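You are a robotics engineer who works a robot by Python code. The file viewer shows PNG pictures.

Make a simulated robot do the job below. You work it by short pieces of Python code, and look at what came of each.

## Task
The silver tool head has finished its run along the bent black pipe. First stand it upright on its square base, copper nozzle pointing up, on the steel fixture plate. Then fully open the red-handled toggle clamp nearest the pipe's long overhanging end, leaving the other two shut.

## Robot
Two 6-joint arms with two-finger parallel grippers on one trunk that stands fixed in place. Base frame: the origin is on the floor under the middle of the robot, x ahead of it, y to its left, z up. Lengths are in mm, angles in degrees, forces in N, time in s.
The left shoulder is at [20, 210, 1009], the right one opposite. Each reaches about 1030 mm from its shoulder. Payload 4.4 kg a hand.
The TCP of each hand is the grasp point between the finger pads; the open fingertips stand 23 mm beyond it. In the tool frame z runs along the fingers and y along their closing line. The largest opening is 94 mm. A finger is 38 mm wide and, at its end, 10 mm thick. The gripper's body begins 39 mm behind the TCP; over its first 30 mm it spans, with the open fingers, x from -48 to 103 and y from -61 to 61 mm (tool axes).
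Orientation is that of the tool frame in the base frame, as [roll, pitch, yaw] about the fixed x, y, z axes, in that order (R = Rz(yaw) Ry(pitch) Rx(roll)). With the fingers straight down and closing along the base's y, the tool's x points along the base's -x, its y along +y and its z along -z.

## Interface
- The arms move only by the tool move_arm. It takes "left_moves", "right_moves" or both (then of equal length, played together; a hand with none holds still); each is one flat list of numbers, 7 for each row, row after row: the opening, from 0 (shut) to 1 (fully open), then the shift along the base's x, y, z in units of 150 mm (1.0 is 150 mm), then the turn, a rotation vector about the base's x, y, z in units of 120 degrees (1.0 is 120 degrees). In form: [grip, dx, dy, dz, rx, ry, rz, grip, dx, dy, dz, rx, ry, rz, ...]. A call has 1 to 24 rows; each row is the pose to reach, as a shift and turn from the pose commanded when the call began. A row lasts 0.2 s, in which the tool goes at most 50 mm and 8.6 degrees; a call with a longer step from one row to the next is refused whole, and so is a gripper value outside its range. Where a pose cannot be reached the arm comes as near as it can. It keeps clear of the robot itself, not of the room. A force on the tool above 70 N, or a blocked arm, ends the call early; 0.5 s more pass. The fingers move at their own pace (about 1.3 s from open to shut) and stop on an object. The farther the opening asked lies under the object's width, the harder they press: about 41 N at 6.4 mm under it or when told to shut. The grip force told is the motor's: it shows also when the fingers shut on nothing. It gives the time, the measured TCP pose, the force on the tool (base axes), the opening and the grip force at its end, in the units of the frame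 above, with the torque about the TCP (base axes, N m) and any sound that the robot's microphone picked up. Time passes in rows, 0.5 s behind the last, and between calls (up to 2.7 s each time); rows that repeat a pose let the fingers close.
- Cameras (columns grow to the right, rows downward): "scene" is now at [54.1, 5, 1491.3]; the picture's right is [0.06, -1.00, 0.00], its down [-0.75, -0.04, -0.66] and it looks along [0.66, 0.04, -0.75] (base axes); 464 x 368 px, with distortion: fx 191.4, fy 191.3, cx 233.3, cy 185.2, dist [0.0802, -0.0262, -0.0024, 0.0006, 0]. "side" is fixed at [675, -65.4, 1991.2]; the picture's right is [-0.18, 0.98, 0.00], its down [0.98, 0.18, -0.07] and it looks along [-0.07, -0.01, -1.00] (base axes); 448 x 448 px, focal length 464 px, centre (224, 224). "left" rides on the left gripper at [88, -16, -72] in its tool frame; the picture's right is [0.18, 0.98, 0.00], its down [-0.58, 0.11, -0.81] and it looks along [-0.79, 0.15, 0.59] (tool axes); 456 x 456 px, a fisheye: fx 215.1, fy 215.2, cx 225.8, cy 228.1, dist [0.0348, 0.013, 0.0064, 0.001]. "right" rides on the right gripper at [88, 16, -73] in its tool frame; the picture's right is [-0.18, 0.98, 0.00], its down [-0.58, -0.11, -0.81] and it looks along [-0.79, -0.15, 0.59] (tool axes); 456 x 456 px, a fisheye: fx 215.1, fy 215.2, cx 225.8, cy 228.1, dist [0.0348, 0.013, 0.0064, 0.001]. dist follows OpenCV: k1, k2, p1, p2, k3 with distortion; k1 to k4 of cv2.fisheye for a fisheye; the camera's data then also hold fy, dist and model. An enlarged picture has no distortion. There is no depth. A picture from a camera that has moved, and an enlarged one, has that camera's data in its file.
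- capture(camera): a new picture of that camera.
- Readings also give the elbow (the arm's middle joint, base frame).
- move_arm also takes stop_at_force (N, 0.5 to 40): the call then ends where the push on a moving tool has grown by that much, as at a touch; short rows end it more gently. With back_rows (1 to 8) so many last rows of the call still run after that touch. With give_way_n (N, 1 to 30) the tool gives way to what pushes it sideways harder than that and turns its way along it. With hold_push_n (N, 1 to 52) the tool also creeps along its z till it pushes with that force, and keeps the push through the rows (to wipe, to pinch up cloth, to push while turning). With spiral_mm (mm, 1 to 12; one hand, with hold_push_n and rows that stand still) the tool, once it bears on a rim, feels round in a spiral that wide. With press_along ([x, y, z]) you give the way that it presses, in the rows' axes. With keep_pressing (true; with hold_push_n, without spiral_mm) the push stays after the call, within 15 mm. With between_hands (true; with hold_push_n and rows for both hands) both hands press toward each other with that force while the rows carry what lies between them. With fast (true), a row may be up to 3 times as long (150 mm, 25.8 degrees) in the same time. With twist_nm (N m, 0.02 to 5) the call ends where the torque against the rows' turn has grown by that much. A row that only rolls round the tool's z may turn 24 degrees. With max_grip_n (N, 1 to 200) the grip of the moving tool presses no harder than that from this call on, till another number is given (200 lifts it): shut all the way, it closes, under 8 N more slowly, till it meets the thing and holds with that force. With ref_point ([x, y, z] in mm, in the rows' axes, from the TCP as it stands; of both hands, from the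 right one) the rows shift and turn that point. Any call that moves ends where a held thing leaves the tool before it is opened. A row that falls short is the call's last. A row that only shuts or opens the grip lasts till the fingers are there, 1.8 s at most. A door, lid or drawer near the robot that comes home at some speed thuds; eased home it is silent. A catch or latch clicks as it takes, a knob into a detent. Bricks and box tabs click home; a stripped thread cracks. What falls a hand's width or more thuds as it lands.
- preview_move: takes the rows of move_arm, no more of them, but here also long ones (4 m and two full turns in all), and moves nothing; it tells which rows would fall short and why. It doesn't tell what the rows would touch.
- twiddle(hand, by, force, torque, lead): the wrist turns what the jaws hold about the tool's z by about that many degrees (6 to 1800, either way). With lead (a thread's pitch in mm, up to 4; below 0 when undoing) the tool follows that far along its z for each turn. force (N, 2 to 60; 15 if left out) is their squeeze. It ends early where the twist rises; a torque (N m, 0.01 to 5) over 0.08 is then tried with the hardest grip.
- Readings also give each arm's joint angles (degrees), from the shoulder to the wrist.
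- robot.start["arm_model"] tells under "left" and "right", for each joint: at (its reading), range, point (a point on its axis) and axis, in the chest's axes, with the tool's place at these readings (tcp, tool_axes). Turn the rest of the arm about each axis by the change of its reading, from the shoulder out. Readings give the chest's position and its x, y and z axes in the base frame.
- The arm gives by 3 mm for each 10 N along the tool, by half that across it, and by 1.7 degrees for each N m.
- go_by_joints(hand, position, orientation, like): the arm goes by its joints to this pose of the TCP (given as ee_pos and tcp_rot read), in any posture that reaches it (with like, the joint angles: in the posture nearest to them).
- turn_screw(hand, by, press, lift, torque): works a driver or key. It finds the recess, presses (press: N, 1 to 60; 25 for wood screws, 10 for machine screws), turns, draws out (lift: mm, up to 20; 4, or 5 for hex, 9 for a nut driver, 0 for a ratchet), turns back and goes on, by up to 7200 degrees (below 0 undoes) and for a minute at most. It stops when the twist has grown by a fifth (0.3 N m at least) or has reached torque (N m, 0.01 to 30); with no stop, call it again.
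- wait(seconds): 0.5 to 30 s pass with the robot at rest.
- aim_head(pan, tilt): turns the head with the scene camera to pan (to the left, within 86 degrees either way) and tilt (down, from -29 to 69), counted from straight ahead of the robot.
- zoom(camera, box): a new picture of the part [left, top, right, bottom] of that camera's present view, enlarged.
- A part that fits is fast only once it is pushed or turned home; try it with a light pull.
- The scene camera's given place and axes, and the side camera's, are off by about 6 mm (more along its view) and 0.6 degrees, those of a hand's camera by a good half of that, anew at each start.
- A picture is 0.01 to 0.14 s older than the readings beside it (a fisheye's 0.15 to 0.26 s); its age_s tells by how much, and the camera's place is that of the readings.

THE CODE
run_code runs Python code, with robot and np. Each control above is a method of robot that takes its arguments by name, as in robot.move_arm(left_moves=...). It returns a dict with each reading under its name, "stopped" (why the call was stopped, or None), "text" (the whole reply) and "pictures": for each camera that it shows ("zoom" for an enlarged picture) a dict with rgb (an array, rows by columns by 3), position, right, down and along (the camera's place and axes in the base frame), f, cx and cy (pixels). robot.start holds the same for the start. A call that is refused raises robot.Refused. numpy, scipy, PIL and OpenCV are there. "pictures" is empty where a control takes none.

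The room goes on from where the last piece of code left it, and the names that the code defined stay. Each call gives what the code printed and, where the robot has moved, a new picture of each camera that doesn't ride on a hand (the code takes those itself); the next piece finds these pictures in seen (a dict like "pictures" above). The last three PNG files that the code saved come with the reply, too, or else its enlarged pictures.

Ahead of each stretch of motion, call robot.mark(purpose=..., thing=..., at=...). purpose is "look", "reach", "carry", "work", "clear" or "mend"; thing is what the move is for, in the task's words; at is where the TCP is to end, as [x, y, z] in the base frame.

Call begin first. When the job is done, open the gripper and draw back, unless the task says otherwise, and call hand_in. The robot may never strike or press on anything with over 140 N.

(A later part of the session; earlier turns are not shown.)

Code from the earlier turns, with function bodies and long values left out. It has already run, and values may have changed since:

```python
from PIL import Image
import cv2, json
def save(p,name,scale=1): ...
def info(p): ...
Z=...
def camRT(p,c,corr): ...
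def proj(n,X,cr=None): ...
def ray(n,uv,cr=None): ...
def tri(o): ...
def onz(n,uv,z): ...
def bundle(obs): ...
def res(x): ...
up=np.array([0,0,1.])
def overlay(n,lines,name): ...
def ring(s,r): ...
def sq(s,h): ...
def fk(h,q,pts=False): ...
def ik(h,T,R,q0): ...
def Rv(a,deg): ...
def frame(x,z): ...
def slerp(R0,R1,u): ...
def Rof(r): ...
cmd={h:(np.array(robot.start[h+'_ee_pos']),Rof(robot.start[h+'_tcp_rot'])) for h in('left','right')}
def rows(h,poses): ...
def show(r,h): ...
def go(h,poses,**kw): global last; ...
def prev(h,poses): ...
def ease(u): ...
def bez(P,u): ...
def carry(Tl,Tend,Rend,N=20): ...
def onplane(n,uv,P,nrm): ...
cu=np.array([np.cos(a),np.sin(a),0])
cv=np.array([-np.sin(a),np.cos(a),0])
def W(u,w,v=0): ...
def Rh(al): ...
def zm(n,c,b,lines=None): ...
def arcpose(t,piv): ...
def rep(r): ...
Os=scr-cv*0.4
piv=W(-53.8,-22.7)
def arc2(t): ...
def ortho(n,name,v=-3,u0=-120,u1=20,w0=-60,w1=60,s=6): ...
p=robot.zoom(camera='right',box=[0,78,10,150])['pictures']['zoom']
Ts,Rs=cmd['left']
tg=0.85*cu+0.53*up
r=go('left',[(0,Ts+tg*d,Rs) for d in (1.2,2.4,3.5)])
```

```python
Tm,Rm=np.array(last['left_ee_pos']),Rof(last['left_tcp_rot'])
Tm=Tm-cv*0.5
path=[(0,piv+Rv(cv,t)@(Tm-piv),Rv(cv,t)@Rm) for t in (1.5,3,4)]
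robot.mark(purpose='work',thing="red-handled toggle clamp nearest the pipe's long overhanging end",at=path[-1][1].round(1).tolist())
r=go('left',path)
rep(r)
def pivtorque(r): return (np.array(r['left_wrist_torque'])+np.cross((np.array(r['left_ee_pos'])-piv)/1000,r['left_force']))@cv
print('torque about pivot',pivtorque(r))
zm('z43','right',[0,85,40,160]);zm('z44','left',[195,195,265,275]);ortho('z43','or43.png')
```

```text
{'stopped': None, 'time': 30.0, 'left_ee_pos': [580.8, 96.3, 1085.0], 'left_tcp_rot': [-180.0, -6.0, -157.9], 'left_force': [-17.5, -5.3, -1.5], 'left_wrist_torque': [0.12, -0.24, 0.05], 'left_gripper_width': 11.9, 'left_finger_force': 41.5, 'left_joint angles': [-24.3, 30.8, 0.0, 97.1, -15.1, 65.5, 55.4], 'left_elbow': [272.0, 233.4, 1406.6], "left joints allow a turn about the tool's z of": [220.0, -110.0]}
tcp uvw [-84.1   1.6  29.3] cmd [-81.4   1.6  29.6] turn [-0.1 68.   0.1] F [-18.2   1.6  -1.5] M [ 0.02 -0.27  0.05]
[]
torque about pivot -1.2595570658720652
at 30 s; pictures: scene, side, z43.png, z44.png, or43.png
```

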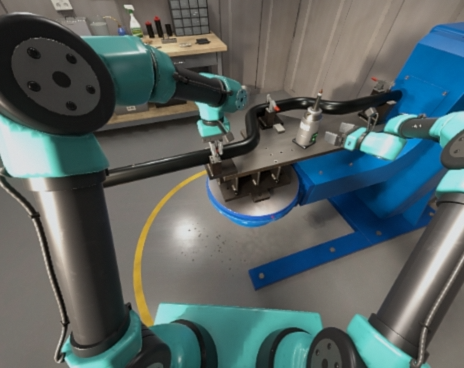

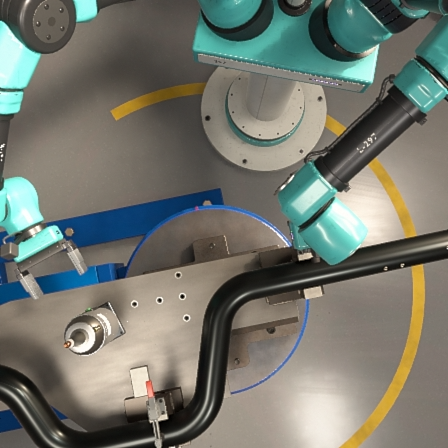

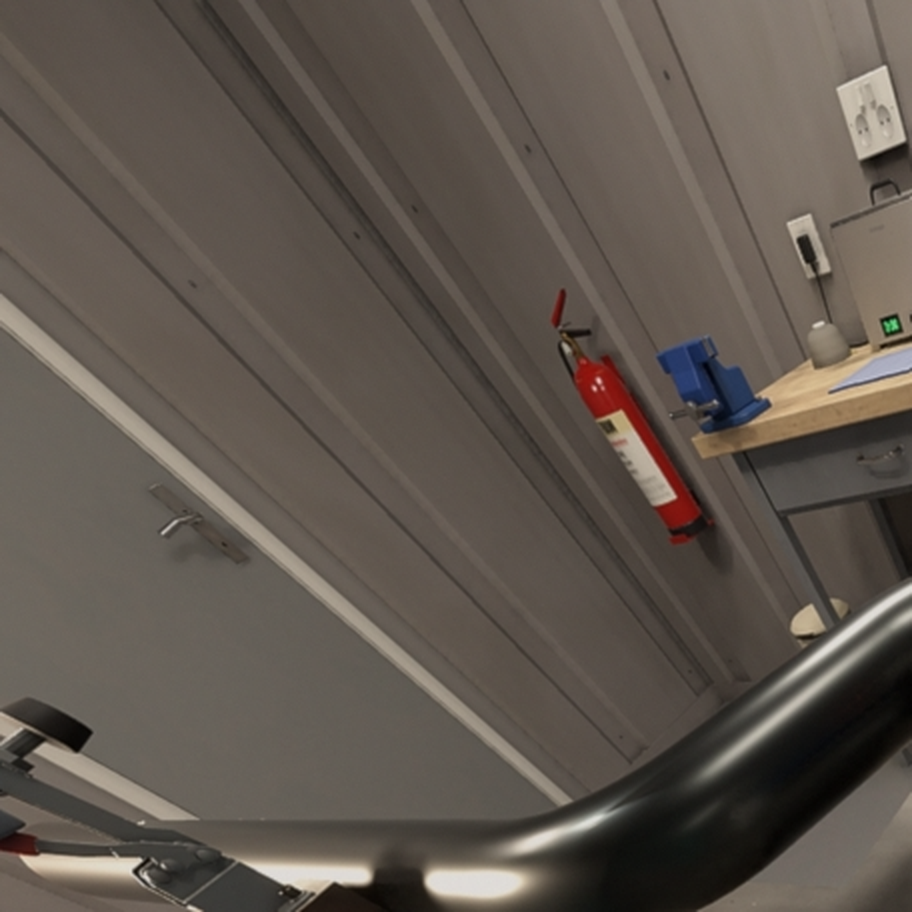

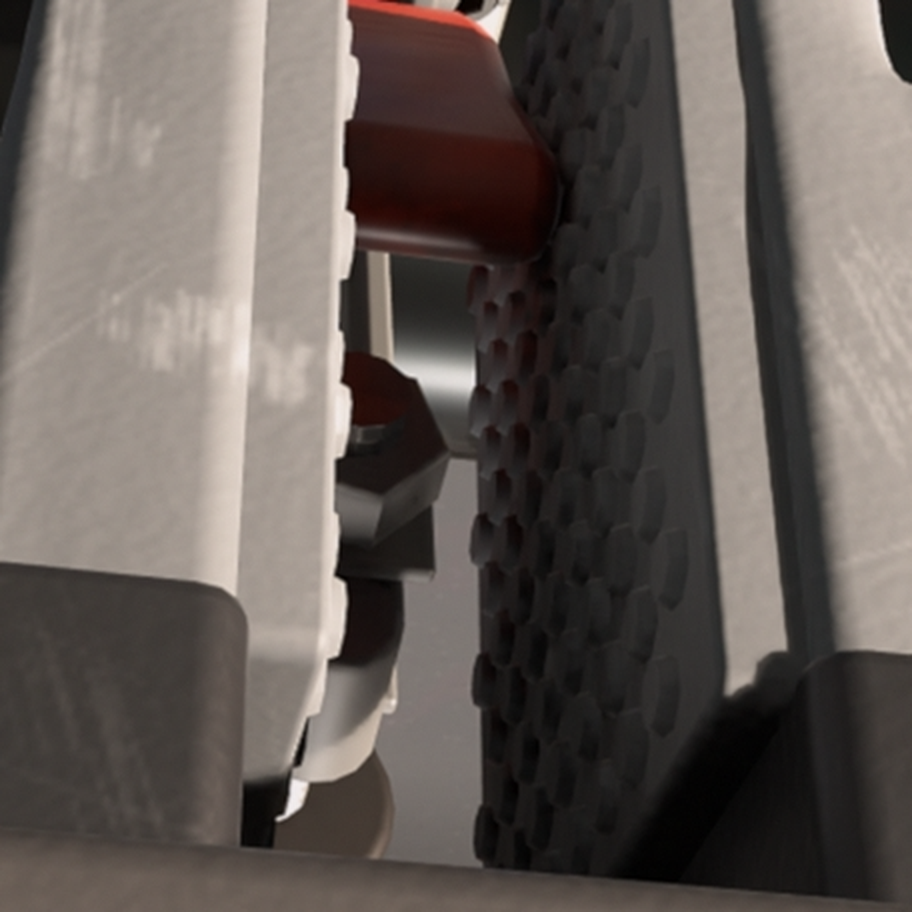

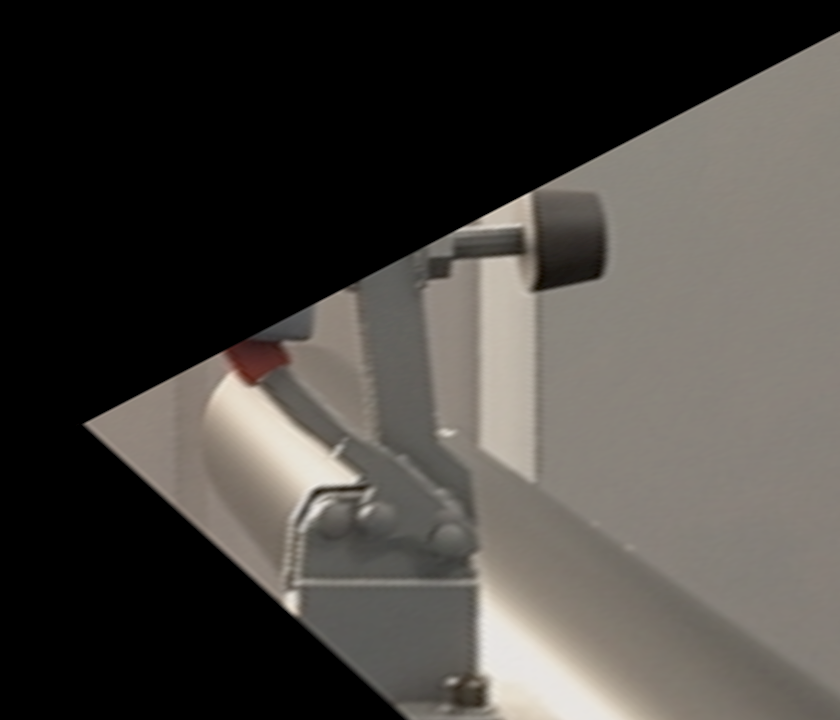

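```python
Ts,Rs=cmd['left']
Tb=Ts+up*125-cu*45+cv*0
robot.mark(purpose='clear',thing="red-handled toggle clamp nearest the pipe's long overhanging end",at=Tb.round(1).tolist())
r=go('left',[(0.45,Ts,Rs)])
if r['left_gripper_width']>35 and not r['stopped']:
    r=go('left',[(0.45+0.55*i/7,bez([Ts,Ts+up*60-cu*12,Tb],ease(i/7)),Rs) for i in range(1,8)])
zm('z45','right',[0,85,40,160]);zm('z46','scene',[190,115,245,175]);zm('z47','scene',[180,60,410,200]);ortho('z45','or45.png')
```

```text
{'stopped': None, 'time': 31.6, 'left_ee_pos': [580.8, 96.2, 1085.0], 'left_tcp_rot': [-180.0, -6.1, -157.9], 'left_force': [-0.1, -0.1, 0.5], 'left_mean force': [-0.23, 0.4, -0.11], 'left_wrist_torque': [-0.02, 0.0, 0.01], 'left_gripper_width': 42.1, 'left_finger_force': 0.1, 'left_joint angles': [-24.3, 30.8, 0.0, 97.1, -15.1, 65.6, 55.4], 'left_elbow': [272.0, 233.4, 1406.6], "left joints allow a turn about the tool's z of": [220.0, -110.0]}
{'stopped': None, 'time': 33.4, 'left_ee_pos': [542.8, 82.7, 1211.4], 'left_tcp_rot': [-180.0, -6.1, -157.9], 'left_force': [0.5, 0.1, 0.7], 'left_wrist_torque': [-0.01, 0.02, -0.02], 'left_gripper_width': 93.8, 'left_finger_force': 0.0, 'left_joint angles': [-30.9, 23.9, 0.0, 89.8, -12.3, 80.8, 57.7], 'left_elbow': [214.5, 238.8, 1436.0], "left joints allow a turn about the tool's z of": [230.0, -110.0]}
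at 33 s; pictures: scene, side, z46.png, z47.png, or45.png
```

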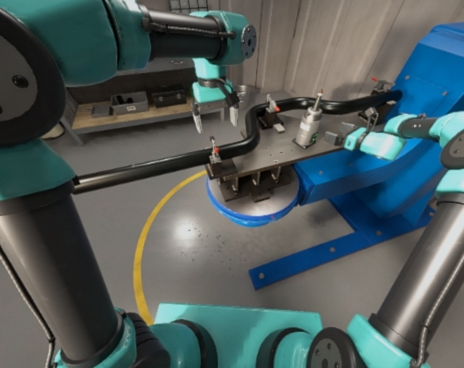

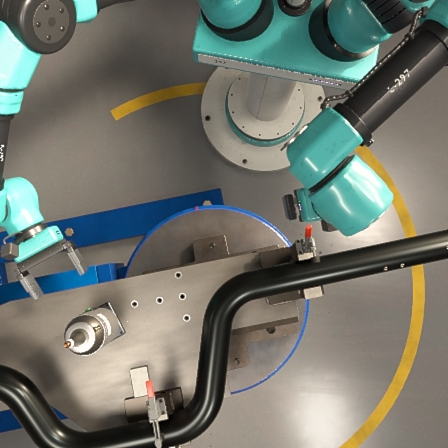

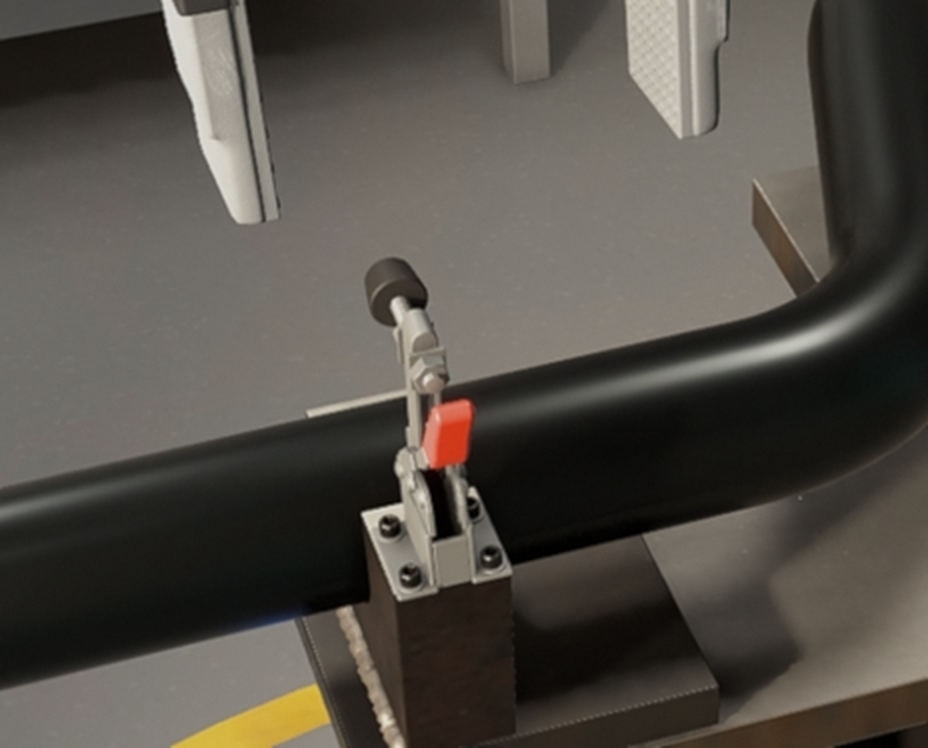

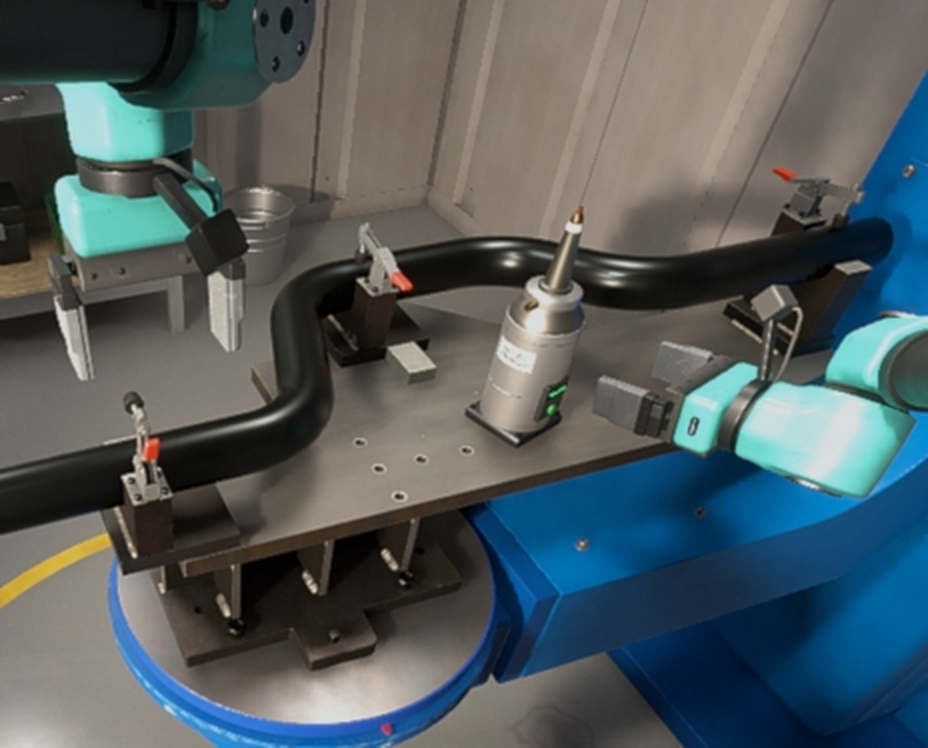

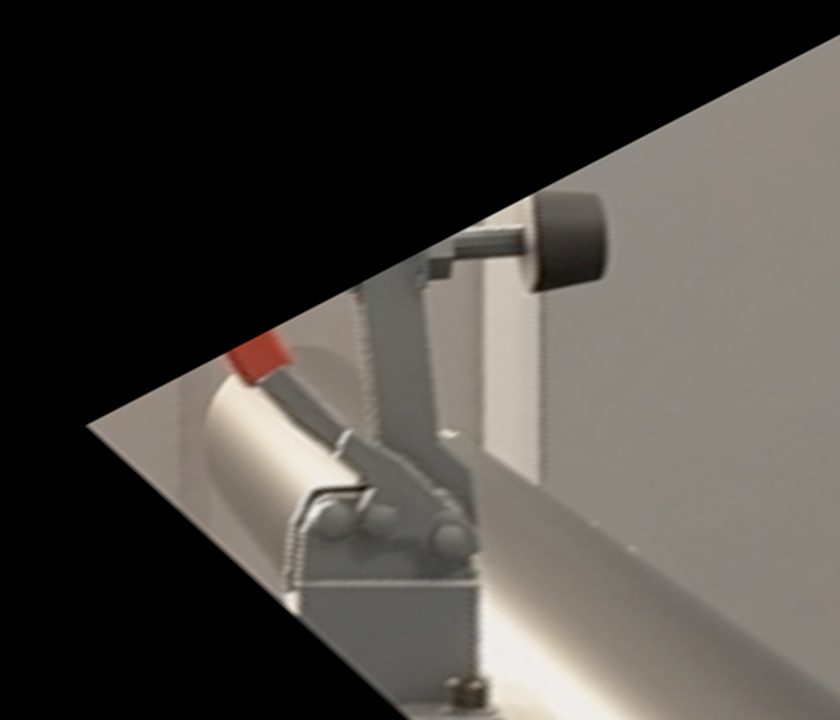

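Request:
hand_in()

```text
Handed in.
```

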